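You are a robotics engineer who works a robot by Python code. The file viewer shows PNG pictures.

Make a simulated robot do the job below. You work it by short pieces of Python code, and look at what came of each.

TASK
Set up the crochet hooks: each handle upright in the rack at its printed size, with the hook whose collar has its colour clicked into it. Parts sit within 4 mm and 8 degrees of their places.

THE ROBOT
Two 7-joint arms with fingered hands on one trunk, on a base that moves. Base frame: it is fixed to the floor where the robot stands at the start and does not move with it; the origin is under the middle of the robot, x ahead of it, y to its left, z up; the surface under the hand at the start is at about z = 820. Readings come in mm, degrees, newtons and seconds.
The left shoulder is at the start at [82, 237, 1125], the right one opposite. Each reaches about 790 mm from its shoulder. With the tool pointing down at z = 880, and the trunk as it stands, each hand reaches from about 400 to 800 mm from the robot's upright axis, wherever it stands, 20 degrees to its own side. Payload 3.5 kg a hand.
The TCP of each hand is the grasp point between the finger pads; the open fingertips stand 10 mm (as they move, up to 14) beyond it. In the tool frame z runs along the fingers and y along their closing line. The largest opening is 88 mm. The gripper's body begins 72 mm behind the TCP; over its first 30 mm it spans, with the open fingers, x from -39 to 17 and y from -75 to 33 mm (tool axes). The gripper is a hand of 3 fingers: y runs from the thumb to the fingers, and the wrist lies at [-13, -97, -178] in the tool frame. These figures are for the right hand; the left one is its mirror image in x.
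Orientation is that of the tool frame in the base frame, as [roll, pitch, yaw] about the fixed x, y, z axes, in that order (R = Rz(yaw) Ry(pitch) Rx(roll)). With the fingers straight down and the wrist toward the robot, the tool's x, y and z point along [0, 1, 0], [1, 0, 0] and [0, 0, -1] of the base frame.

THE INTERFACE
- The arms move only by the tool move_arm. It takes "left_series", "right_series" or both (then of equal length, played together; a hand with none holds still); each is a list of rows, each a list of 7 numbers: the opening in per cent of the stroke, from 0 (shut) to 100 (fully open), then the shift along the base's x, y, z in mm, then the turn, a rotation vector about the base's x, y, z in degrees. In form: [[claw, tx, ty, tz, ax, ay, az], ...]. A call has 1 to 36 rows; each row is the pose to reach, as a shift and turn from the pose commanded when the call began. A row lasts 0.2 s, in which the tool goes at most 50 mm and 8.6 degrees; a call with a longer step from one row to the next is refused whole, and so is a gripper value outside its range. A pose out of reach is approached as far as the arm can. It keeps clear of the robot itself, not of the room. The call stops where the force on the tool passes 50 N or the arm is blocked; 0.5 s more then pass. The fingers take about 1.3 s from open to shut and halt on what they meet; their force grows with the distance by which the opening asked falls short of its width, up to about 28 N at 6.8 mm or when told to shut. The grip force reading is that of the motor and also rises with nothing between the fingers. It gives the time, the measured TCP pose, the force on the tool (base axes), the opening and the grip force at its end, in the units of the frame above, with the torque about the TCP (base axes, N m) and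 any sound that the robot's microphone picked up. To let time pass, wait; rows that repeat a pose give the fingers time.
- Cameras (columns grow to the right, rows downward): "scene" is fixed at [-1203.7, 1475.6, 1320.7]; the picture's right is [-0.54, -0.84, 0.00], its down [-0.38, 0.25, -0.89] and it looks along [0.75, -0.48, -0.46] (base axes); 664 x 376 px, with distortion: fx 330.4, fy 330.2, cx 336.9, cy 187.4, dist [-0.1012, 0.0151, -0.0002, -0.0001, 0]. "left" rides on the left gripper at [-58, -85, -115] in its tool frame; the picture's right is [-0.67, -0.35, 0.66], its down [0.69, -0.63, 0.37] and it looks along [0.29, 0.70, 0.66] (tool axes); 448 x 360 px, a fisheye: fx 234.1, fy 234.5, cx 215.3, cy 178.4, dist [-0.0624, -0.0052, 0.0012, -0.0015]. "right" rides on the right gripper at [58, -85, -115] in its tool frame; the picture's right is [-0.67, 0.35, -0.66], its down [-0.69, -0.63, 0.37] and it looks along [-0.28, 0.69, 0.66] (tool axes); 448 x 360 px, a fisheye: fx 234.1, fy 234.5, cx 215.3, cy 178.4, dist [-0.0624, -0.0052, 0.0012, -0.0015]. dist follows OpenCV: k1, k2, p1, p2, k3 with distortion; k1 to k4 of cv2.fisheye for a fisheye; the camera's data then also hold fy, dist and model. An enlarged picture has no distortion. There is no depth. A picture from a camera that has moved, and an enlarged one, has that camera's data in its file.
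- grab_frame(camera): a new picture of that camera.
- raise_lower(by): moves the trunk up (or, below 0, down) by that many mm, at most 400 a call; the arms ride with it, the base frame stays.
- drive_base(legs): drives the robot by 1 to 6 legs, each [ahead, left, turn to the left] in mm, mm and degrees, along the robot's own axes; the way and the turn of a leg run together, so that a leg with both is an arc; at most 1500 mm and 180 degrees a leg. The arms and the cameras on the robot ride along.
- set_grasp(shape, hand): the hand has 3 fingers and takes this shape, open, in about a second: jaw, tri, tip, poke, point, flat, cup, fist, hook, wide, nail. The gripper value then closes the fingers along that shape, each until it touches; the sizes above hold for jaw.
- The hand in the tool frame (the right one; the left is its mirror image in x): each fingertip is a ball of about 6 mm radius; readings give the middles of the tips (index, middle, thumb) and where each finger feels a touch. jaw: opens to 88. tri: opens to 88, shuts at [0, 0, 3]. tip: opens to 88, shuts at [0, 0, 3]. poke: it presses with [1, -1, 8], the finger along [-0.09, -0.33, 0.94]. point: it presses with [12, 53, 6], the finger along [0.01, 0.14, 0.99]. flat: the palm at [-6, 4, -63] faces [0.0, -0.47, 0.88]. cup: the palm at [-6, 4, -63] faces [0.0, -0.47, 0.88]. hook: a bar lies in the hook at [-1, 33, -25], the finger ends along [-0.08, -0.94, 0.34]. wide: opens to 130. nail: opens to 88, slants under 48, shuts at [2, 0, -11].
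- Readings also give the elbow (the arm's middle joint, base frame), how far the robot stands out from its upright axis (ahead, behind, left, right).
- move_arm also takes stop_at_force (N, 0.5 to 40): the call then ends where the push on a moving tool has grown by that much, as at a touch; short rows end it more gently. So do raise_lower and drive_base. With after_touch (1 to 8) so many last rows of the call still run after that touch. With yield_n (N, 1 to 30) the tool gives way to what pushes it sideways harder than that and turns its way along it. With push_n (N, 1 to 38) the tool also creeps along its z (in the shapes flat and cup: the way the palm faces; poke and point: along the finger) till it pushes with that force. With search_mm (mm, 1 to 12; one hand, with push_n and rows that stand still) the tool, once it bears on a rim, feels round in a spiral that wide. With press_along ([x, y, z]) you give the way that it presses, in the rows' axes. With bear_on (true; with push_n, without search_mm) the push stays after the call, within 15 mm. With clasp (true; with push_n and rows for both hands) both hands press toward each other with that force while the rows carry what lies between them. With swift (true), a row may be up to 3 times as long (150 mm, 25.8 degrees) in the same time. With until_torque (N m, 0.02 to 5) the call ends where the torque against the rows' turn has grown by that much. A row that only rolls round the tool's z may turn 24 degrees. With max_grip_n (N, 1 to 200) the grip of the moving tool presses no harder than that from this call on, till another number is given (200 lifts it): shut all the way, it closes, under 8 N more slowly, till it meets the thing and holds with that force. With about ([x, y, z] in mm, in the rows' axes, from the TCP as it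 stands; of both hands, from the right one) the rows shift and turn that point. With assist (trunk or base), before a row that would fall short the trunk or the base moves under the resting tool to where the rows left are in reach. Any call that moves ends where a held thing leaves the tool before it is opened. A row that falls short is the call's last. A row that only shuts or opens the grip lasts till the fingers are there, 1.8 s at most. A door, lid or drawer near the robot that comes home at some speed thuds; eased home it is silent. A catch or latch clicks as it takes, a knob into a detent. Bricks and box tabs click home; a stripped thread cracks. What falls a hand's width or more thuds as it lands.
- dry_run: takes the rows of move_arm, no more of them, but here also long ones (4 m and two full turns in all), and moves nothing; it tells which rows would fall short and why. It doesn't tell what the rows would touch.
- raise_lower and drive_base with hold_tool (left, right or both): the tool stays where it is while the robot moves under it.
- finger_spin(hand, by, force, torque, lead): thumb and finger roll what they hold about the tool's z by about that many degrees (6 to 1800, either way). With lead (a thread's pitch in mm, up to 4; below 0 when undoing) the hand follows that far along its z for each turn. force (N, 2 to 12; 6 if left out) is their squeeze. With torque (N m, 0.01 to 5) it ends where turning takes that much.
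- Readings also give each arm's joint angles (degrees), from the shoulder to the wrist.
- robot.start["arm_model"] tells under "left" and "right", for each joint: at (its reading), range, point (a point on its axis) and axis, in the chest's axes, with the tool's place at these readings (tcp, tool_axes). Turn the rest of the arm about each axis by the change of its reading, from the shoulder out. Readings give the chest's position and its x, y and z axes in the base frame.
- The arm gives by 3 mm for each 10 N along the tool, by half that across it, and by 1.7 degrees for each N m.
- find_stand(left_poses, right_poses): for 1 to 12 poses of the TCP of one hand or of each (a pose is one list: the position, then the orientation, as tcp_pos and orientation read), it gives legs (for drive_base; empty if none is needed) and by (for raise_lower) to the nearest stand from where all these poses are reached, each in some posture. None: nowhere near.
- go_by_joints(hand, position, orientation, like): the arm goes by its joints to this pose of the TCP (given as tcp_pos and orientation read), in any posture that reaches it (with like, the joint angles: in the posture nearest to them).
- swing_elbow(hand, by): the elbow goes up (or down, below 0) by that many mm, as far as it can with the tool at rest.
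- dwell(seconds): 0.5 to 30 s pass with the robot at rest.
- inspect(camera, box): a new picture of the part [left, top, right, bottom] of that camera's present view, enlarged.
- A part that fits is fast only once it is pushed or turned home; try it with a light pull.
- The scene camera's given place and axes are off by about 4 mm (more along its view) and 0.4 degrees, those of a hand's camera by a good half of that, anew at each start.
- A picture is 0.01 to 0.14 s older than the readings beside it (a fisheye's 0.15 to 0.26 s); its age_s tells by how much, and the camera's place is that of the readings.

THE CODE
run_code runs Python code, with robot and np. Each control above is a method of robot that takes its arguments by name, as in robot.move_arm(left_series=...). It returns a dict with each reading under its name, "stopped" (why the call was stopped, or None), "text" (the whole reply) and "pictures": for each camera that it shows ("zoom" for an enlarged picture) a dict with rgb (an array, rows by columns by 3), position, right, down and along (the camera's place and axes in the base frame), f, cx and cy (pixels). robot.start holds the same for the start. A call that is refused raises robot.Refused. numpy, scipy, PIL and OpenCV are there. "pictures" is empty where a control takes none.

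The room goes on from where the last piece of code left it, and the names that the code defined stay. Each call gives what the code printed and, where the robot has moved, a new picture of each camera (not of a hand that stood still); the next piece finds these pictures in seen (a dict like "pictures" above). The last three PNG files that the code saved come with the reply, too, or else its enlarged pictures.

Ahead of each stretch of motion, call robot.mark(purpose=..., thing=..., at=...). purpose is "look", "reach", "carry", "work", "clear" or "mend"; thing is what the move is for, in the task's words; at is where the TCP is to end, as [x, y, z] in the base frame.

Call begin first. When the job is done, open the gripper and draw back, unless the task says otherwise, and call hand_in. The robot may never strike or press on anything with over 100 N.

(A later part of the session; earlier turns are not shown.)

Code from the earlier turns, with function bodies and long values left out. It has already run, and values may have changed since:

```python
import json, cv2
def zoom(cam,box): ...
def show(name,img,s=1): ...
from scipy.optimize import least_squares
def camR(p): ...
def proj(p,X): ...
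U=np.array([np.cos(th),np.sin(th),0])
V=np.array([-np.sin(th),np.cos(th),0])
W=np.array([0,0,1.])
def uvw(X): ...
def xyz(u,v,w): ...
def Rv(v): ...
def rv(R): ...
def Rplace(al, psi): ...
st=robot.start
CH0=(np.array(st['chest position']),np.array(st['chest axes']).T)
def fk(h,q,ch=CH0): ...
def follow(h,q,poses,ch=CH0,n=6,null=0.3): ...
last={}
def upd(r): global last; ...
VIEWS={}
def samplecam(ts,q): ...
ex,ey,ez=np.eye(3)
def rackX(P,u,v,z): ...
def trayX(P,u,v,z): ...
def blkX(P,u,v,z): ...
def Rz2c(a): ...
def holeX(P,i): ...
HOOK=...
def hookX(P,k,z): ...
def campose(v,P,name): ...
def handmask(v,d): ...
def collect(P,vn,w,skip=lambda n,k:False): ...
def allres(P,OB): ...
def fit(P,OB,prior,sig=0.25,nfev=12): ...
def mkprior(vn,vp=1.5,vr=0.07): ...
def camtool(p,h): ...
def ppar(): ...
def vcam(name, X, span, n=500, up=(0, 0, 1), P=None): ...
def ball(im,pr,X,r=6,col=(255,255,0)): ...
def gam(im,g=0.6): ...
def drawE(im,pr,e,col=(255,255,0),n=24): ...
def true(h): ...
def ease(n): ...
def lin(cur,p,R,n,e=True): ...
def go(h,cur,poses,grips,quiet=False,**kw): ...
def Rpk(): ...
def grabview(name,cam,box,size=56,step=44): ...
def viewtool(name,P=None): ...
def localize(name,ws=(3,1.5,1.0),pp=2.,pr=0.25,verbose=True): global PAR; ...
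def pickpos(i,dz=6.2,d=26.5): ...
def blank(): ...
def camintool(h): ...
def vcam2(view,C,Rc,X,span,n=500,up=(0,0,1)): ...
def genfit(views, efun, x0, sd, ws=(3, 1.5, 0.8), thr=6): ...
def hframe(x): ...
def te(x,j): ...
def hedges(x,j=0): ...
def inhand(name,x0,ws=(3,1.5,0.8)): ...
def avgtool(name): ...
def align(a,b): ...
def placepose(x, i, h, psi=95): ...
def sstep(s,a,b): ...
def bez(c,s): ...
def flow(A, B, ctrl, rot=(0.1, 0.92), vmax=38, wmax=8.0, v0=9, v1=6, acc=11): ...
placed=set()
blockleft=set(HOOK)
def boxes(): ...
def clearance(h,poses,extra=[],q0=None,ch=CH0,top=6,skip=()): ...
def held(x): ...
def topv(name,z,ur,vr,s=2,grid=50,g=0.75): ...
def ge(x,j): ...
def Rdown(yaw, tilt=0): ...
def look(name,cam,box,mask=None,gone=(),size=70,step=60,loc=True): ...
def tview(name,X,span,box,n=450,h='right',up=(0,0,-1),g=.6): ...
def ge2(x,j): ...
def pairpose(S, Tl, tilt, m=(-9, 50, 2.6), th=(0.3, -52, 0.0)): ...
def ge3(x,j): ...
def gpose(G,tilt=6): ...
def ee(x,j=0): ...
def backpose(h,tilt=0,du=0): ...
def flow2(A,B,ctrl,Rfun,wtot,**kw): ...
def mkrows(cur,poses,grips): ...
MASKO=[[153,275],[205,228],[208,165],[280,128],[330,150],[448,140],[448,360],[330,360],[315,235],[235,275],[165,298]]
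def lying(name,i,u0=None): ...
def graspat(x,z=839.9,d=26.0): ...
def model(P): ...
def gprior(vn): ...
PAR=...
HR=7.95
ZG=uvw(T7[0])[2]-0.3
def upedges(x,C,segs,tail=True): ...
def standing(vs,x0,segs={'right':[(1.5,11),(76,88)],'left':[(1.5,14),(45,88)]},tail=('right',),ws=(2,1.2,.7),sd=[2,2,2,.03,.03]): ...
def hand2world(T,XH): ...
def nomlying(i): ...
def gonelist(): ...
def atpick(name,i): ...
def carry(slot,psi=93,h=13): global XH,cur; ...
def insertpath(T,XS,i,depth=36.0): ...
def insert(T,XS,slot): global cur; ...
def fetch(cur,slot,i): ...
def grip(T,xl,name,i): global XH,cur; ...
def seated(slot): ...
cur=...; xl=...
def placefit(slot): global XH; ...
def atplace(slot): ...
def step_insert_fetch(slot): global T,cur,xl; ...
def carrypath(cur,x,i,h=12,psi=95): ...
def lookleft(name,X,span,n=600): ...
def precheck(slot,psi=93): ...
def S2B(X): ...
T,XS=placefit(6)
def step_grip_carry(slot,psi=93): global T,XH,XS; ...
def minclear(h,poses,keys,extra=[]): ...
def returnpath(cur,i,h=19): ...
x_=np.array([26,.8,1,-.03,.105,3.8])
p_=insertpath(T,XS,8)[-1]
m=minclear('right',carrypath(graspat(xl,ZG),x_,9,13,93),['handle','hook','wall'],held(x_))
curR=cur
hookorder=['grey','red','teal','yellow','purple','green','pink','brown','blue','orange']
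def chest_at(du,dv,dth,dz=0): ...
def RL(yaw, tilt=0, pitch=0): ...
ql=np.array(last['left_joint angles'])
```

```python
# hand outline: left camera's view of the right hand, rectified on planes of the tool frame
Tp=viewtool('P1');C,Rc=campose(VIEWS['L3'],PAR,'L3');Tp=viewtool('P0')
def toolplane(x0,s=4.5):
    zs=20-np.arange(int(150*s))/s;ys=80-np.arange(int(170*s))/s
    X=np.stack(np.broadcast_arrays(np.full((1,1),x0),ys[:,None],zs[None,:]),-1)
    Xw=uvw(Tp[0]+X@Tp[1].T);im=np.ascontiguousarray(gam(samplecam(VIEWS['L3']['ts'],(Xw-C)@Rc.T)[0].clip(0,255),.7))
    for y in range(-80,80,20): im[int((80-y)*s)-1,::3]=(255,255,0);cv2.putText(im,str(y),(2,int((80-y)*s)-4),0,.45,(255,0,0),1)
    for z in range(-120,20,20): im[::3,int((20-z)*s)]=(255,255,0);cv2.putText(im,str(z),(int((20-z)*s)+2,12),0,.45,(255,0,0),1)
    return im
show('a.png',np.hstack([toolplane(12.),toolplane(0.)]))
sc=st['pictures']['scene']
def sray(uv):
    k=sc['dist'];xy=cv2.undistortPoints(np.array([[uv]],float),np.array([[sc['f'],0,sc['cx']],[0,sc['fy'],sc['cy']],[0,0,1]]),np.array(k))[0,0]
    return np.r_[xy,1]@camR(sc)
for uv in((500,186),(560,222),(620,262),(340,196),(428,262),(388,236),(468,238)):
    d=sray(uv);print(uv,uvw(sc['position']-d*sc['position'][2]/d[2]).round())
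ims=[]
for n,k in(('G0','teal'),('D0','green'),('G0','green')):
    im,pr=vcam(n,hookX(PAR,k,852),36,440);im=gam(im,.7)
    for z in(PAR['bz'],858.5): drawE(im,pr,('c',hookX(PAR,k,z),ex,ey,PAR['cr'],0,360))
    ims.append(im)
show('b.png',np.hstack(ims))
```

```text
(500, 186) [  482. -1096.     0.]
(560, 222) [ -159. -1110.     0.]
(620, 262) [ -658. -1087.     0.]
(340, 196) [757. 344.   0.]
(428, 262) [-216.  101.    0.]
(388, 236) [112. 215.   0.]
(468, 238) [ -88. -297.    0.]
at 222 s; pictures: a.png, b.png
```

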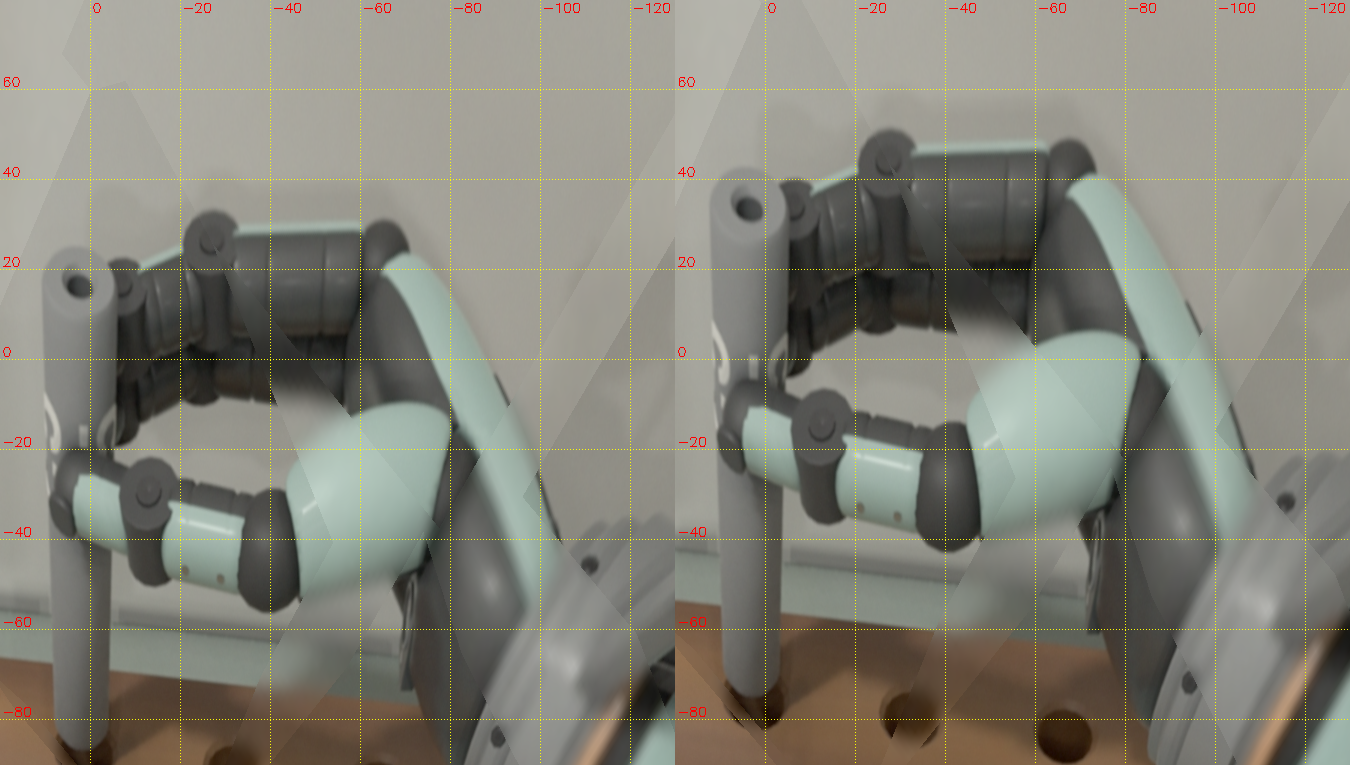

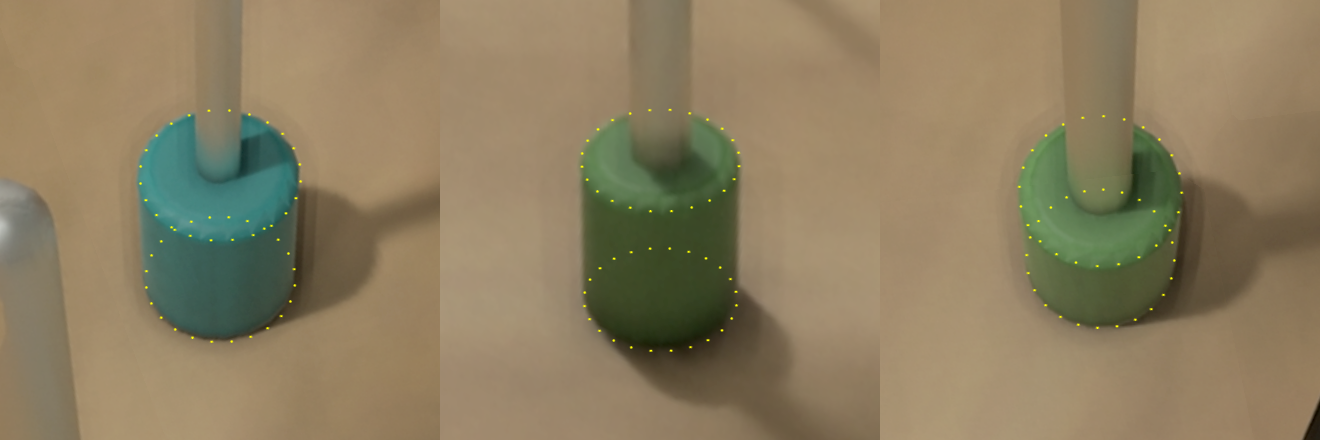

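```python
YP,YI=-62,-42
for (du,dv,dth) in ((0,0,-15),(0,-60,-15),(50,-90,-8),(40,-60,-10),(70,-90,0),(20,-100,-10)):
  ch=chest_at(du,dv,dth);out=[];q=ql
  for s_,k in enumerate(hookorder):
    X=hookX(PAR,k,854);H=holeX(PAR,s_)
    o=follow('left',q,[(S2B(X+[0,0,90]),RL(YP)),(S2B(X),RL(YP)),(S2B(X+[0,0,110]),RL(YP)),(S2B(H+[0,0,110]),RL(YI)),(S2B(H+[0,0,69]),RL(YI))],ch,n=4,null=0.2);q=o[-1][0]
    out.append((round(max(a[1] for a in o)),round(min(a[2] for a in o))))
    if s_==1: q1=o[1][0]
  print((du,dv,dth),uvw(fk('left',ql,ch)[2][1]).round(),out,q1.round(),q.round())
```

```text
(0, 0, -15) [  83.  236. 1125.] [(0, 31), (0, 24), (0, 38), (0, 30), (0, 37), (0, 37), (0, 28), (0, 32), (0, 33), (0, 37)] [  8.  64.   3. 117. 113. -86. -12.] [ 87.  14. -48.  55.  79. -77.  32.]
(0, -60, -15) [  83.  176. 1125.] [(0, 26), (0, 28), (0, 34), (0, 25), (0, 36), (0, 32), (0, 22), (0, 29), (0, 29), (0, 35)] [  5.  62.  12. 109. 120. -95. -20.] [ 80.  22. -43.  66.  80. -83.  32.]
(50, -90, -8) [ 104.  154. 1125.] [(0, 24), (0, 25), (0, 31), (0, 22), (0, 33), (0, 29), (0, 19), (0, 27), (0, 26), (0, 33)] [  7.  63.   8. 109. 123. -96. -23.] [ 80.  22. -47.  77.  82. -84.  37.]
(40, -60, -10) [ 102.  182. 1125.] [(0, 26), (0, 28), (0, 33), (0, 24), (0, 33), (0, 31), (0, 22), (0, 28), (0, 29), (0, 34)] [  6.  63.   7. 113. 120. -92. -20.] [ 82.  20. -48.  72.  81. -82.  38.]
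(70, -90, 0) [  89.  159. 1125.] [(0, 26), (0, 26), (0, 33), (0, 23), (0, 35), (0, 30), (0, 20), (0, 29), (0, 28), (0, 35)] [ 20.  61.  -4. 107. 123. -96. -23.] [ 84.  13. -51.  71.  83. -81.  34.]
(20, -100, -10) [  82.  142. 1125.] [(0, 25), (0, 25), (0, 32), (0, 22), (0, 37), (0, 29), (0, 20), (0, 29), (0, 27), (0, 34)] [ 10.  62.   9. 103. 124. -99. -24.] [ 79.  21. -42.  70.  82. -84.  30.]
at 222 s; pictures: none, as the robot has not moved
```

```python
placed.add(9);cur=curR
B=(xyz(552,-195,955),Rplace(86,91))
path=flow(cur,B,[cur[0]-70*cur[1][:,2]+[0,0,20]],rot=(0.2,1.0));print(minclear('right',path[1:],['handle','wall']),len(path))
d=robot.dry_run(right_series=mkrows(cur,path,[32]*40));print(d['text'].split('\n')[0])
robot.mark(purpose='clear',thing='orange 8.0 handle',at=list(map(float,B[0])))
r,t=go('right',cur,[cur],32,quiet=True)
r,t=go('right',cur,path,[32,32]+[100]*30);curR=path[-1]
robot.mark(purpose='reach',thing='grey hook',at=list(map(float,S2B(hookX(PAR,'grey',854)))))
r=upd(robot.drive_base(legs=[[0,0,-14.7]],hold_tool='right'));print(r['text'])
```

```text
(10.3, 0, 'handle9', 0) 8
every row is in reach
t 225.4 stop None uvw [ 551.12 -196.17  953.9 ] F [0.51 0.03 0.3 ] T [0.01, -0.01, 0.02] w 81.4 gf 0.1 q [  3.  82. -18. 104.  17.  32. 126.]
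    right joints allow a turn about the tool's z of : [30.0, -130.0]
   true [ 552.94 -195.01  954.75] true-goal [ 0.94 -0.01 -0.25] [-0.02 -0.39  0.11] true-read [1.82 1.17 0.85] tips [[5.2, 49.3, 2.0], [-10.0, 49.9, 3.3], [-0.5, -50.0, 1.5]]
t: 228.0
left_tcp_pos: [524.2, 137.6, 1071.0]
left_orientation: [-179.9, 0.1, 75.2]
left_force: [0.0, -0.5, -0.3]
left_wrist_torque: [0.01, 0.02, -0.02]
left_grip_width: 87.8
left_grasp_force: 0.0
left_shape: jaw
left_fingertips: [[-5.5, 49.2, 1.8], [8.5, 49.9, 2.5], [-0.7, -50.0, 1.1]]
left_joint angles: [69.5, 85.8, -32.7, 126.1, 109.0, -103.6, 90.4]
left_elbow: [336.3, 435.9, 1167.4]
right_tcp_pos: [482.9, -330.5, 954.7]
right_orientation: [174.1, -86.0, 81.9]
right_force: [-1.4, 1.3, -0.1]
right_wrist_torque: [-0.03, 0.01, 0.01]
right_grip_width: 81.4
right_grasp_force: 0.0
right_shape: jaw
right_fingertips: [[5.2, 49.3, 2.0], [-10.0, 49.9, 3.3], [-0.5, -50.0, 1.5]]
right_joint angles: [41.9, 70.4, -48.5, 95.6, 3.5, 28.3, 139.1]
right_elbow: [74.2, -532.7, 1035.4]
trunk travel left (down, up): [-203.0, 251.0]
robot x, y, heading: [2.4, 2.4, -14.7]
stands out: [617.0, 262.0, 571.0, 565.0]
chest position: [22.9, -5.4, 1124.6]
chest axes: [[0.9528, -0.2516, -0.1698], [0.2554, 0.9668, 0.0003], [0.1641, -0.0436, 0.9855]]
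at 228 s; pictures: scene, right, left
```

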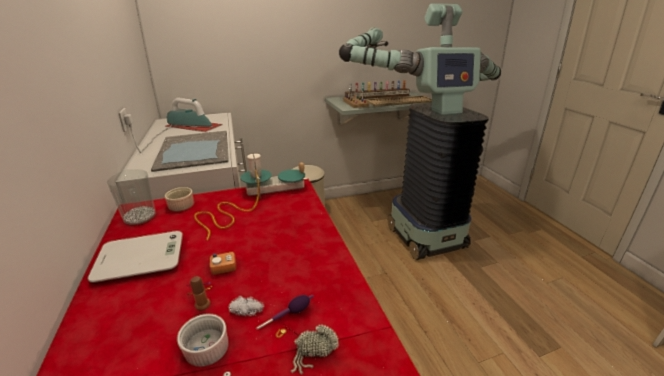

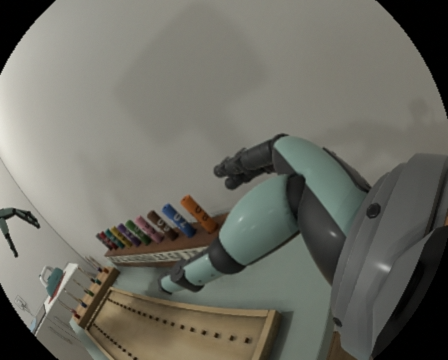

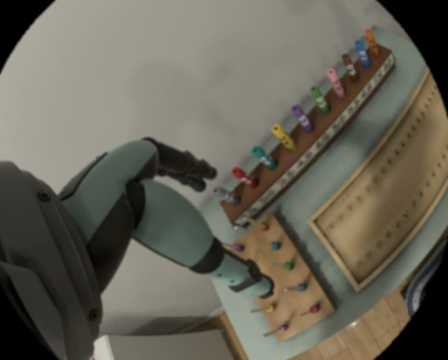

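```python
r=upd(robot.dwell(seconds=0.5))
CH1=(np.array(r['chest position']),np.array(r['chest axes']).T)
model1=model
for i in range(10):
    for k,v in(('su',0.),('sv',0.),('st',927.8)): PAR[k+str(i)]=v
def sockX(P,i): return holeX(P,i)*[1,1,0]+[P['su%d'%i],P['sv%d'%i],P['st%d'%i]]
def model(P):
    E={k:v for k,v in model1(P).items() if not k.startswith(('hs','he','hole'))}
    for i in range(10):
        A=sockX(P,i);B=holeX(P,i)+[.3*P['su%d'%i],.3*P['sv%d'%i],0];d=(B-A)/np.linalg.norm(B-A)
        for s in(1,-1): E['up%d_%d'%(i,s)]=(('l',A+3*d,B-3*d,s*HR),8)
        E['top%d'%i]=(('c',A-[0,0,.1],ex,ey,HR-.15,0,360),16);E['sock%d'%i]=(('c',A,ex,ey,3.8,0,360),8)
    return E
MASKLO=[[153,275],[205,228],[208,160],[280,128],[330,150],[448,140],[448,360],[330,360],[315,235],[235,275],[160,300]]
look('L10','left',[200,20,448,350],MASKLO,['t'],44,36,loc=False)
look('R10','right',[60,180,290,345],MASKO,['t'],36,30,loc=False)
for n in('L10','R10'): localize(n,ws=(5,3,1.5,1.0),pp=3,pr=0.3)
vn=['L10','R10'];OB=collect(PAR,vn,1.2);pri={}
for i in range(10): pri['su%d'%i]=(0,.7);pri['sv%d'%i]=(0,.7);pri['st%d'%i]=(927.8,.4)
for n in vn:
    for a in'xyz': pri[n+'p'+a]=(0,3);pri[n+'r'+a]=(0,.3)
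PAR,sd=fit(PAR,OB,pri,sig=.2,nfev=8)
print({n:(len(r),float(np.median(np.abs(r)).round(3))) for n,r in allres(PAR,OB).items()})
for i in range(10): print(i,sockX(PAR,i),[round(PAR[k+str(i)],2) for k in('su','sv')],[round(sd[k+str(i)],2) for k in('su','sv','st')])
E=model(PAR)
im,pr=vcam('L10',[637,120,900],520,1400);im=gam(im,.75)
for k in E:
    if k[:2] in('up','to'): drawE(im,pr,E[k][0],n=E[k][1])
show('a.png',im[380:1000])
im,pr=vcam('R10',[637,40,915],260,1200);im=gam(im,.75)
for k in E:
    if k[:2] in('up','to'): drawE(im,pr,E[k][0],n=E[k][1])
show('b.png',im[250:950])
```

```text
L10 605 0.102 dp [-0.24 -0.89  1.18] dr [ 0.07  0.04 -0.05] sd [0.27 0.23 0.2 ] tcp [ 470.03  264.46 1071.65]
R10 537 0.109 dp [ 2.42  0.01 -0.72] dr [0.03 0.03 0.14] sd [0.29 0.12 0.26] tcp [ 553.22 -194.95  953.96]
{'L10': (614, 0.074), 'R10': (560, 0.072)}
0 [637.46 329.13 927.99] [np.float64(0.71), np.float64(0.33)] [np.float64(0.24), np.float64(0.3), np.float64(0.23)]
1 [636.93 283.66 927.92] [np.float64(0.06), np.float64(0.73)] [np.float64(0.27), np.float64(0.21), np.float64(0.26)]
2 [637.31 237.51 928.17] [np.float64(0.32), np.float64(0.44)] [np.float64(0.24), np.float64(0.18), np.float64(0.18)]
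3 [637.03 190.42 928.06] [np.float64(-0.08), np.float64(-0.77)] [np.float64(0.24), np.float64(0.17), np.float64(0.19)]
4 [637.97 145.64 928.08] [np.float64(0.75), np.float64(0.31)] [np.float64(0.17), np.float64(0.16), np.float64(0.18)]
5 [638.18  99.73 928.06] [np.float64(0.84), np.float64(0.28)] [np.float64(0.17), np.float64(0.17), np.float64(0.17)]
6 [637.57  54.   928.06] [np.float64(0.1), np.float64(0.41)] [np.float64(0.18), np.float64(0.18), np.float64(0.19)]
7 [637.62   7.49 928.11] [np.float64(0.04), np.float64(-0.23)] [np.float64(0.18), np.float64(0.2), np.float64(0.2)]
8 [637.81 -38.73 928.  ] [np.float64(0.11), np.float64(-0.59)] [np.float64(0.2), np.float64(0.26), np.float64(0.2)]
9 [638.43 -84.28 928.03] [np.float64(0.61), np.float64(-0.27)] [np.float64(0.18), np.float64(0.23), np.float64(0.2)]
at 233 s; pictures: scene, a.png, b.png
```

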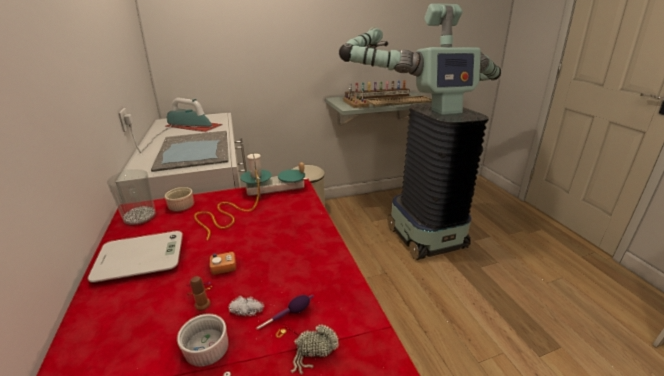

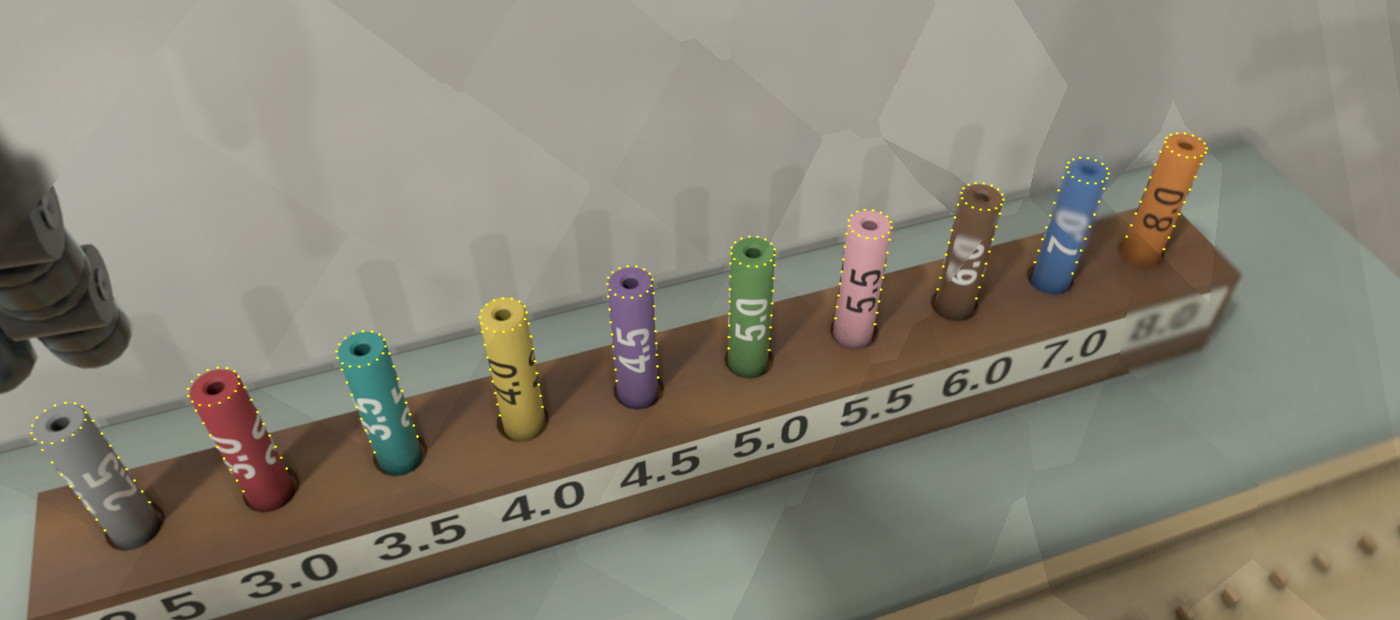

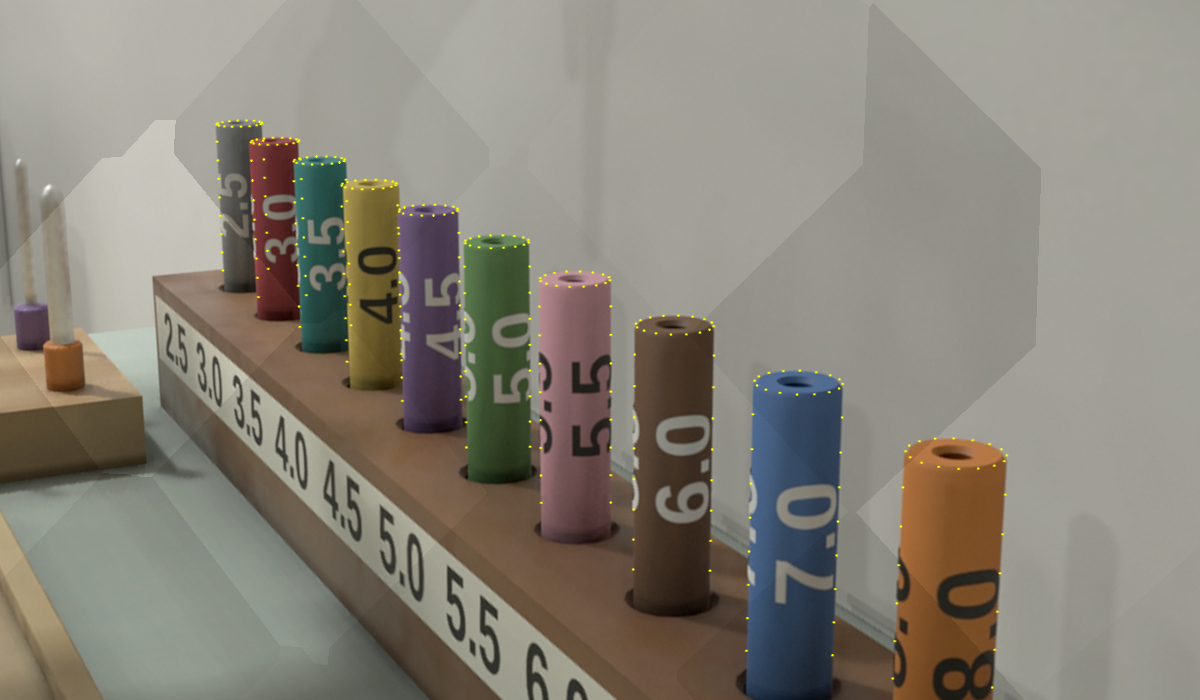

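```python
grabview('RH','right',[150,110,400,340],50,42);grabview('LH','left',[30,110,285,340],50,42)
MX=np.diag([-1.,1,1])
def handimg(h,X,span,n=400):
    C,Rc=camintool(h)
    if h=='left': C=MX@C;Rc=Rc@MX
    im,pr=vcam2(VIEWS['RH' if h=='right' else 'LH'],C,Rc,X,span,n,up=[0,0,-1]);return gam(im,.55),pr
FE=[np.array(a,float) for a in([11,50,-10],[8,-50,-14],[11,44,-32],[6,-50,-32],[12,-8,-76],[24,-50,-104])]
rows_=[]
for h in('right','left'): rows_.append(np.hstack([handimg(h,X,30,250)[0] for X in FE]))
show('a.png',np.vstack(rows_))
```

```text
at 237 s; pictures: a.png
```

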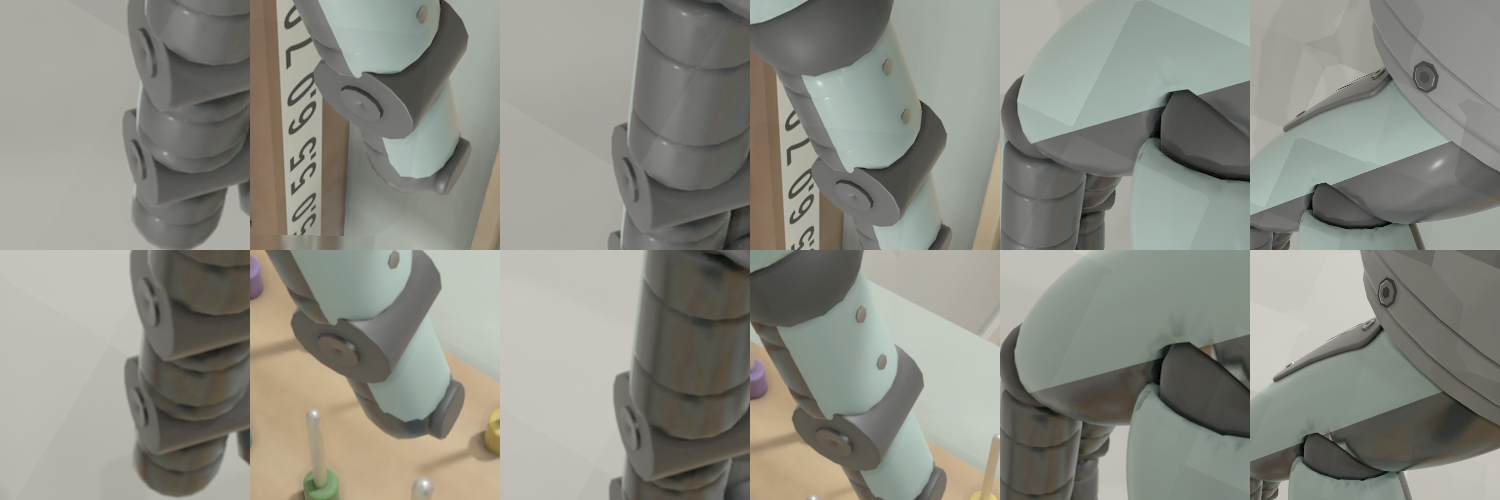

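```python
def handimg(h,X,span,n=400,view=None):
    C,Rc=camintool(h)
    if h=='left': C=MX@C;Rc=Rc@MX
    im,pr=vcam2(VIEWS[view or ('RH' if h=='right' else 'LH')],C,Rc,X,span,n,up=[0,0,-1]);return gam(im,.55),pr
FE=[(np.array([10,50,-14.]),'R1',30),(np.array([7,-50,-20.]),'R1',30),(np.array([10,-8,-78.]),'RH',36),(np.array([24,-50,-106.]),'RH',30)]
PRS={};rows_=[]
for h in('right','left'):
    L=[]
    for j,(X,vw,sp) in enumerate(FE):
        im,pr=handimg(h,X,sp,380,vw if h=='right' else None);PRS[h,j]=pr;L.append(im)
    rows_.append(np.hstack(L))
show('a.png',np.vstack(rows_))
```

```text
at 237 s; pictures: a.png
```

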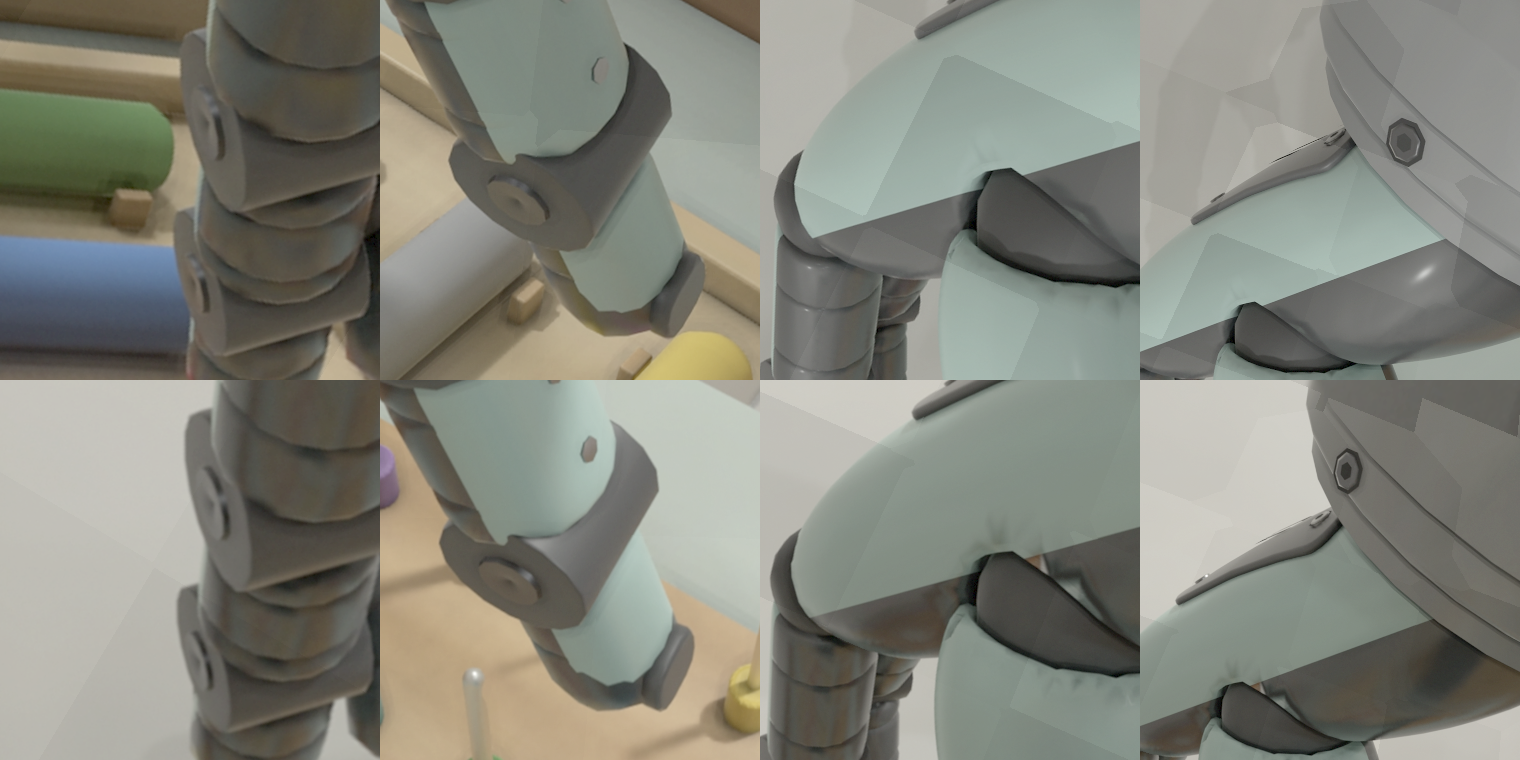

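```python
M=[(0,(207,122),(213,122),165),(0,(196,283),(201,280),178),(1,(137,203),(129,202),118),(1,(220,70),(209,69),108),(2,(251,169),(252,172),85),(2,(158,34),(156,34),100),(3,(195,137),(180,140),70),(3,(305,240),(293,240),62)]
def fres(x):
    out=[]
    for j,a,b,D in M:
        C,d=PRS['right',j].un(a);X=C+D*d;CL,dl=PRS['left',j].un(b);dl=Rv(x[3:])@dl;q=X-(CL+x[:3]);out+=list((q-dl*(q@dl))/0.2)
    return np.r_[out,x[3:]/0.08]
s=least_squares(fres,np.zeros(6));print(s.x,np.abs(s.fun).max()*.2)
print([round(PAR['left'+k],2) for k in('px','py','pz')]);dl=MX@s.x[:3];print('left mount ->',np.array([PAR['leftp'+a] for a in 'xyz'])+dl)
for a,b in zip('xyz',dl): PAR['leftp'+a]+=b
TL=localize('L10',ws=(3,1.5,1.0),pp=3,pr=.3);print(uvw(VIEWS['L10']['tool'][0]))
SPH=[((5,18,3),8),((-9,18,3),8),((0,-18,3),8),((5,31,-27),9),((-9,31,-27),9),((5,30,-62),9),((-9,30,-62),9),((0,-28,-13),9),((2,-34,-40),10),((8,-28,-60),13),((-6,5,-86),22),((-13,-38,-100),28),((-13,-64,-134),42),((-13,-97,-178),48),((58,-85,-115),22)]
ZH=854.9
def hookpose(k,h=0,X=None):
    R=RL(YP);X=hookX(PAR,k,0) if X is None else np.r_[X[:2],0]
    return S2B(X+[0,0,ZH+h])-R@np.array([1.8,0.8,0]),R
def toward(cur,k,h=22):
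    B=hookpose(k,h);return flow(cur,B,[cur[0]+0.3*(B[0]-cur[0])*[1,1,0],B[0]+[0,0,150],B[0]+[0,0,110]],rot=(0.0,0.6),vmax=40)
path=toward(TL,'grey');print([uvw(p).round().tolist() for p,R in path])
clearance('left',path+[hookpose('grey')],ch=CH1,top=10)
print(robot.dry_run(left_series=mkrows(TL,path+[hookpose('grey')],[30]*40))['text'])
```

```text
[ 0.16 -0.92 -0.49  0.    0.02 -0.11] 0.2675018036566257
[np.float64(0.75), np.float64(0.61), np.float64(-1.09)]
left mount -> [ 0.58 -0.3  -1.58]
L10 613 0.072 dp [ 0.73 -0.63  0.38] dr [ 0.05  0.02 -0.06] sd [0.24 0.18 0.17] tcp [ 470.97  264.91 1070.87]
[ 470.1   265.34 1070.5 ]
[[472.0, 274.0, 1070.0], [474.0, 289.0, 1066.0], [475.0, 301.0, 1061.0], [476.0, 313.0, 1055.0], [478.0, 323.0, 1047.0], [479.0, 334.0, 1039.0], [480.0, 345.0, 1028.0], [481.0, 356.0, 1013.0], [483.0, 369.0, 982.0], [484.0, 375.0, 947.0], [484.0, 377.0, 918.0], [484.0, 377.0, 897.0], [484.0, 377.0, 883.0], [484.0, 377.0, 877.0]]
15 rows; margin 20 err 0.0; [('s0', 'block', 0, 14), ('s1', 'block', 0, 14), ('s2', 'block', 0, 14), ('s1', 'hook_grey', 4, 13), ('s2', 'hook_grey', 4, 11), ('s0', 'hook_grey', 5, 13), ('s10', 'hook_grey', 6, 14), ('s9', 'hook_yellow', 9, 14), ('s9', 'hook_grey', 10, 14), ('s7', 'hook_grey', 13, 11)]
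every row is in reach
left fingertips at the last pose, as now bent (base frame): [[569.0, 194.0, 855.0], [583.0, 196.0, 854.0], [551.0, 292.0, 855.0]]
at 239 s; pictures: scene
```

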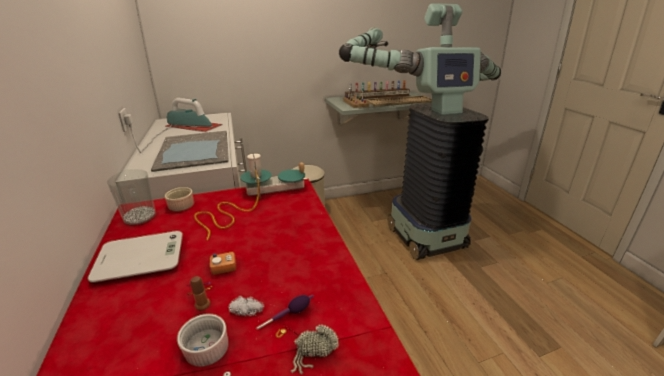

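```python
OH=29
robot.mark(purpose='reach',thing='grey hook',at=list(map(float,hookpose('grey')[0])))
r,t=go('left',TL,path,OH);curL=path[-1]
MASKL=[[175,235],[195,185],[245,145],[280,125],[330,150],[448,140],[448,360],[330,360],[300,235],[240,270],[215,282],[180,262]]
def hookgone(): return ['t']+['col'+k for k in HOOK if k not in blockleft]
def collar(name,k):
    def ef(x,j):
        A=np.array([x[0],x[1],PAR['bz']]);C=campose(VIEWS[name],PAR,name)[0];c=(C-A)*[1,1,0];c/=np.linalg.norm(c)
        return [(('l',A+[0,0,1.5],A+[0,0,12],s*PAR['cr']),8) for s in(1,-1)]+[(('c',A+[0,0,.3],c,np.cross(W,c),PAR['cr']-.1,-70,70),12)]
    X=hookX(PAR,k,0);x,sd,q=genfit([(VIEWS[name],)+campose(VIEWS[name],PAR,name)],ef,X[:2],[1,1],ws=(2,1.2,.7));print('collar',k,x,'shift',x-X[:2],q);return x,ef(x,0)
def athook(k):
    r=upd(robot.dwell(seconds=0.5));n='Q'+k
    T=look(n,'left',[110,60,420,360],MASKL,hookgone());print('true-goal',uvw(T[0]-curL[0]),uvw(rv(T[1]@curL[1].T)),r['left_fingertips'],r['left_mean force'])
    x,E=collar(n,k);im,pr=vcam(n,[x[0],x[1],872],130,700);im=gam(im)
    for a in r['left_fingertips']: ball(im,pr,uvw(T[0]+T[1]@np.array(a)))
    for e,m in E: drawE(im,pr,e,n=m)
    return T,x,im
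TL,xk,im=athook('grey');show('a.png',im)
```

```text
t 242.7 stop None uvw [483.3  378.01 879.6 ] F [ 0.12 -0.07 -0.5 ] T [-0.01, 0.02, -0.03] w 24.0 gf 0.0 q [ 27.  70. -10.  93. 125. -87. -25.]
    left joints allow a turn about the tool's z of : [70.0, -130.0]
   true [481.26 376.41 878.05] true-goal [-2.67 -0.63  1.15] [-0.32  0.07  0.02] true-read [-2.04 -1.6  -1.55] tips [[-6.1, 18.4, 3.5], [9.4, 18.5, 3.6], [-0.8, -20.0, 3.5]]
Qgrey 329 0.071 dp [ 0.11 -0.37  0.18] dr [ 0.1   0.02 -0.07] sd [0.17 0.1  0.19] tcp [482.37 377.01 878.77]
true-goal [-1.55 -0.04  1.87] [-0.25  0.1  -0.01] [[-6.1, 18.4, 3.5], [9.4, 18.5, 3.6], [-0.8, -20.0, 3.5]] [0.56, -0.01, -0.05]
collar grey [485.15 377.43] shift [-0.74  0.25] (25, 0.056)
at 244 s; pictures: scene, left, a.png
```

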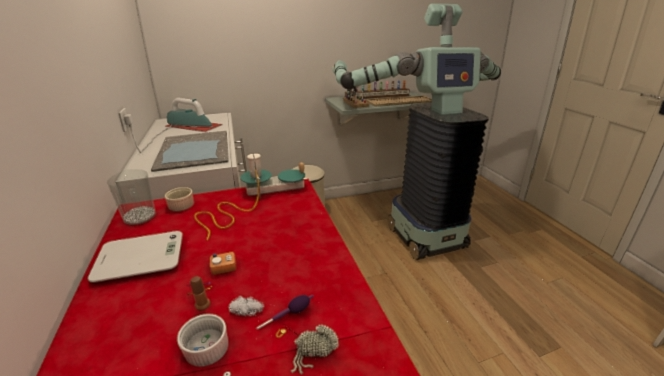

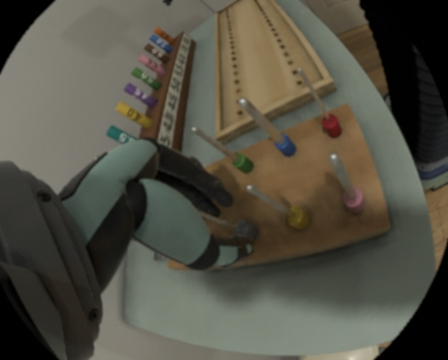

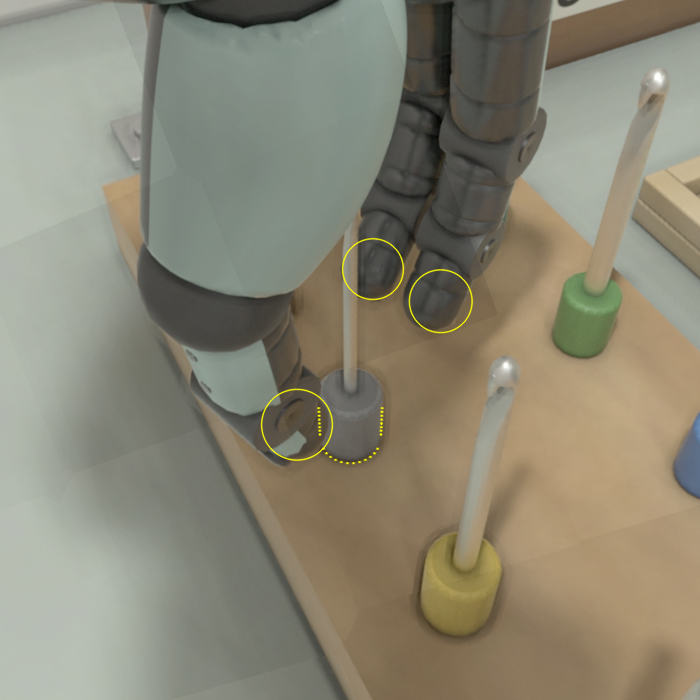

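```python
B=hookpose('grey',0,xk)
r,t=go('left',TL,lin(TL,*B,5),OH,stop_at_force=4)
if r['stopped'] is None:
    curL=B;r,t=go('left',curL,[curL],0,max_grip_n=6)
    r=upd(robot.dwell(seconds=0.5));print(r['t'],r.get('left_touch'),r['left_fingertips'],r['left_mean force'],r['left_grasp_force'])
    T=look('Qg2','left',[110,60,420,360],MASKL,hookgone());print('true-goal',uvw(T[0]-curL[0]),uvw(rv(T[1]@curL[1].T)))
    print('collar in tool',(S2B([*xk,850.9])-T[0])@T[1])
    im,pr=vcam('Qg2',[*xk,858],70,800);im=gam(im,.5)
    for a in r['left_fingertips']: ball(im,pr,uvw(T[0]+T[1]@np.array(a)))
    for z in(PAR['bz'],858.5): drawE(im,pr,('c',np.array([*xk,z]),ex,ey,PAR['cr'],0,360),(255,0,0))
    show('a.png',im)
```

```text
t 247.4 stop None uvw [483.7  378.84 854.4 ] F [-0.39 -0.1   0.2 ] T [-0.02, 0.0, -0.02] w 24.0 gf 0.1 q [ 25.  67.  -9.  92. 122. -86. -27.]
    left_touch : [[-7.5, 20.0, 9.9], None, None]
    left joints allow a turn about the tool's z of : [210.0, -130.0]
   true [482.02 377.15 854.31] true-goal [-1.16 -0.14 -0.59] [0.05 0.09 0.09] true-read [-1.68 -1.69 -0.09] tips [[-6.1, 18.4, 3.5], [9.4, 18.5, 3.6], [-0.8, -20.0, 3.5]]
t 248.9 stop None uvw [483.65 378.62 854.5 ] F [-0.26 -1.    0.1 ] T [-0.01, 0.02, -0.02] w 5.2 gf 4.4 q [ 25.  67.  -9.  92. 122. -86. -27.]
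    left_mean force : [-0.26, -0.6, 0.35]
    left_touch : [[-1.9, 5.7, 4.4], [7.1, 6.0, 3.4], [2.0, -4.8, 1.9]]
    right_mean force : [0.09, -0.04, -0.01]
    left joints allow a turn about the tool's z of : [210.0, -130.0]
   true [481.88 377.   854.27] true-goal [-1.3  -0.29 -0.63] [0.1  0.09 0.08] true-read [-1.77 -1.62 -0.23] tips [[-5.5, 6.9, 4.1], [8.9, 10.1, 2.9], [0.5, -9.9, 2.1]]
249.5 [[-1.1, 5.3, 3.9], [6.4, 5.7, 3.1], [1.7, -4.1, 2.0]] [[-5.5, 6.9, 4.1], [8.9, 10.1, 2.9], [0.5, -9.9, 2.1]] [-0.31, -1.09, 0.1] 4.8
Qg2 304 0.092 dp [-0.35 -0.71  0.29] dr [ 0.16 -0.07 -0.09] sd [0.16 0.1  0.19] tcp [482.65 377.2  854.58]
true-goal [-0.53 -0.09 -0.32] [ 0.18 -0.01 -0.  ]
collar in tool [2.3  0.98 3.68]
at 250 s; pictures: scene, left, a.png
```

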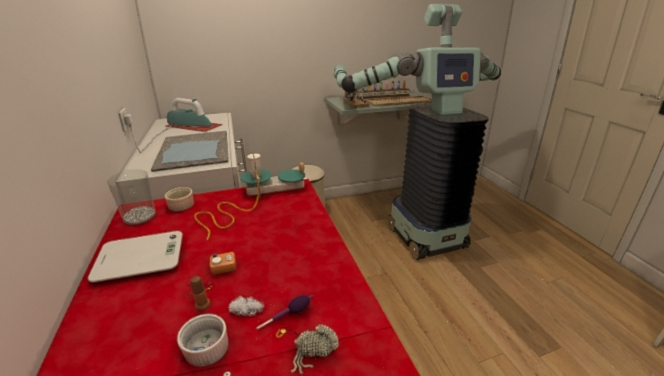

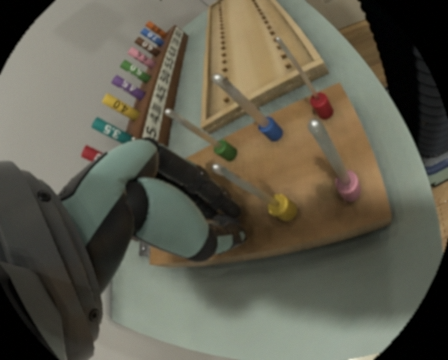

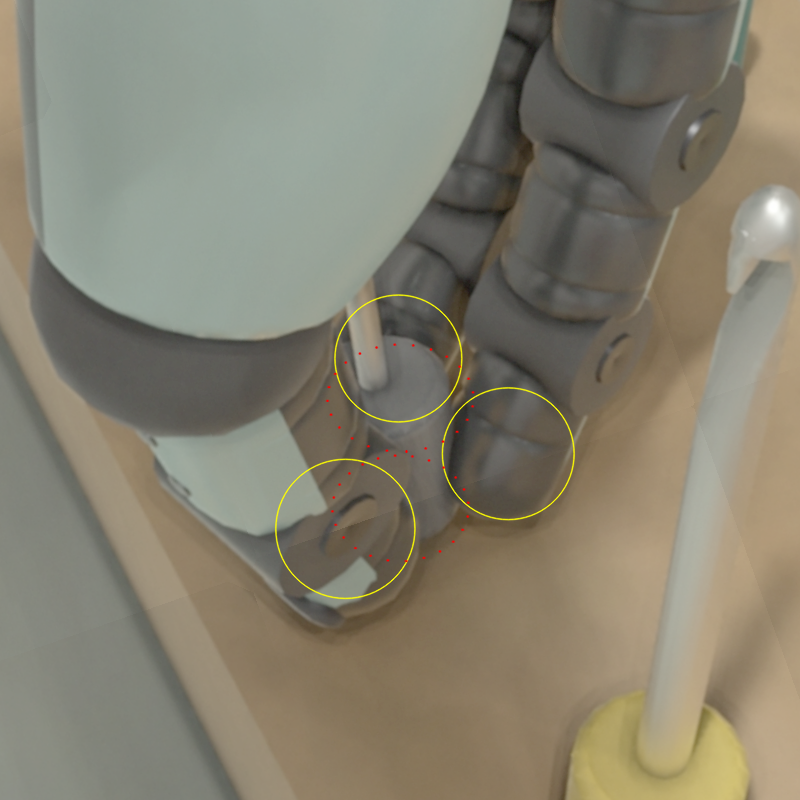

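```python
robot.mark(purpose='carry',thing='grey hook',at=list(map(float,S2B(sockX(PAR,0)+[0,0,11]))))
B=(curL[0]+[0,0,30],curL[1])
r,t=go('left',curL,lin(curL,*B,4),0,stop_at_force=5);curL=B;blockleft.discard('grey')
r=upd(robot.dwell(seconds=0.5));print(r['t'],r.get('left_touch'),r['left_fingertips'],r['left_mean force'],r['left_grasp_force'])
T=look('Qg3','left',[110,60,420,360],MASKL,hookgone());print('true-goal',uvw(T[0]-curL[0]),uvw(rv(T[1]@curL[1].T)))
X=uvw(T[0]);uv=proj(R10:=VIEWS['R10']['full'],T[0]);print(uv)
look('Qg3r','right',[int(uv[0])-30,int(uv[1])-30,int(uv[0])+30,int(uv[1])+30],MASKO,['t'],30,24,loc=False)
for a in 'xyz':
    for k in 'pr': PAR['Qg3r'+k+a]=0
VIEWS['Qg3r']['tool']=viewtool('R10')
im,pr=vcam('Qg3',X-[0,0,10],70,700);im2,pr2=vcam('Qg3r',X+[0,0,12],120,700)
show('a.png',np.hstack([gam(im,.5),gam(im2,.6)]))
```

```text
t 251.8 stop None uvw [483.37 377.72 885.  ] F [ 0.48  0.13 -0.3 ] T [0.0, -0.01, 0.0] w 7.1 gf 6.1 q [ 27.  71.  -9.  94. 125. -88. -24.]
    left_touch : [[-1.7, 3.9, 3.2], [7.3, 6.7, 3.7], [1.0, -4.8, 1.9]]
    left joints allow a turn about the tool's z of : [70.0, -130.0]
   true [481.52 379.02 884.32] true-goal [-1.66  1.73 -0.58] [0.2  0.07 0.06] true-read [-1.85  1.3  -0.68] tips [[-5.1, 5.3, 3.5], [8.9, 10.1, 2.9], [0.5, -9.9, 2.1]]
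252.4 [[-2.6, 4.0, 3.2], [6.4, 5.4, 2.8], [1.7, -4.8, 1.5]] [[-5.1, 5.3, 3.5], [8.9, 10.1, 2.9], [0.5, -9.9, 2.1]] [-0.15, 0.28, -0.12] 6.0
Qg3 330 0.064 dp [ 0.38 -1.22  0.41] dr [ 0.14 -0.06 -0.07] sd [0.17 0.1  0.19] tcp [483.2  377.55 884.79]
true-goal [ 0.02  0.26 -0.11] [ 0.2  -0.01  0.02]
[ 77.07 285.55]
at 255 s; pictures: scene, left, a.png
```

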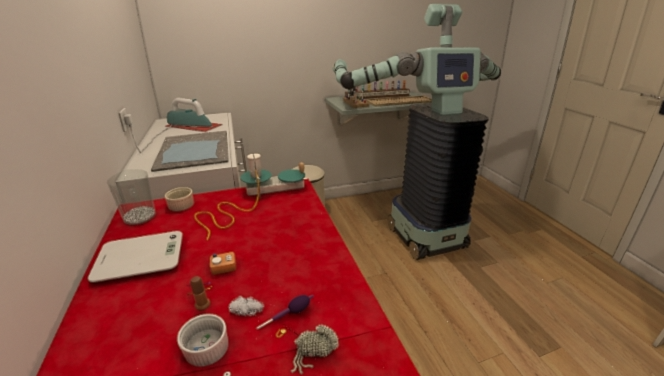

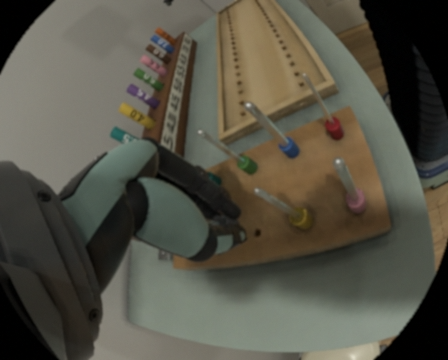

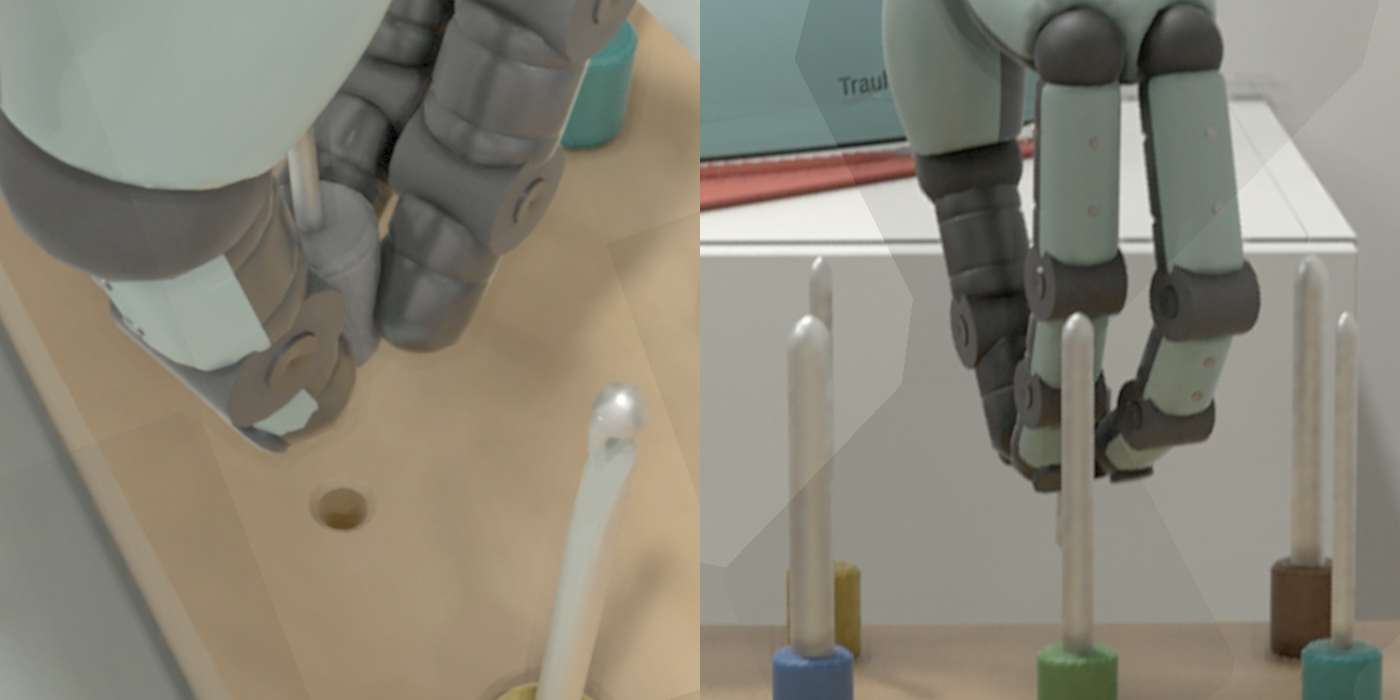

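```python
C,Rc=camintool('left')
grabview('tmpL','left',[205,180,275,255],30,22)
im,pr=vcam2(VIEWS['tmpL'],C,Rc,[2,0,0],36,700,up=[0,0,-1]);im=gam(im,.45)
for z in(-3.9,11.3): drawE(im,pr,('c',np.array([2.5,0.5,z]),ex,ey,6.37,0,360),(255,0,0),40)
im2,pr2=vcam('Qg3r',X+[0,0,-8],45,700)
for z in(-3.9,11.3,21): drawE(im2,pr2,('c',uvw(T[0]+T[1]@np.array([2.5,0.5,z])),ex,ey,6.37 if z<20 else 2.4,0,360),(255,0,0),20)
show('a.png',np.hstack([im,gam(im2,.6)]))
uv=proj(sc,T[0]);z=zoom('scene',[uv[0]-14,uv[1]-16,uv[0]+14,uv[1]+8]);show('b.png',gam(z['rgb'],.7),2)
im,pr=vcam('Qg3',hookX(PAR,'grey',843.3),20,400);im=gam(im,.7)
for r_ in(2.5,3.5): drawE(im,pr,('c',hookX(PAR,'grey',843.3),ex,ey,r_,0,360),(255,0,0),20)
show('c.png',im)
```

```text
at 259 s; pictures: a.png, b.png, c.png
```

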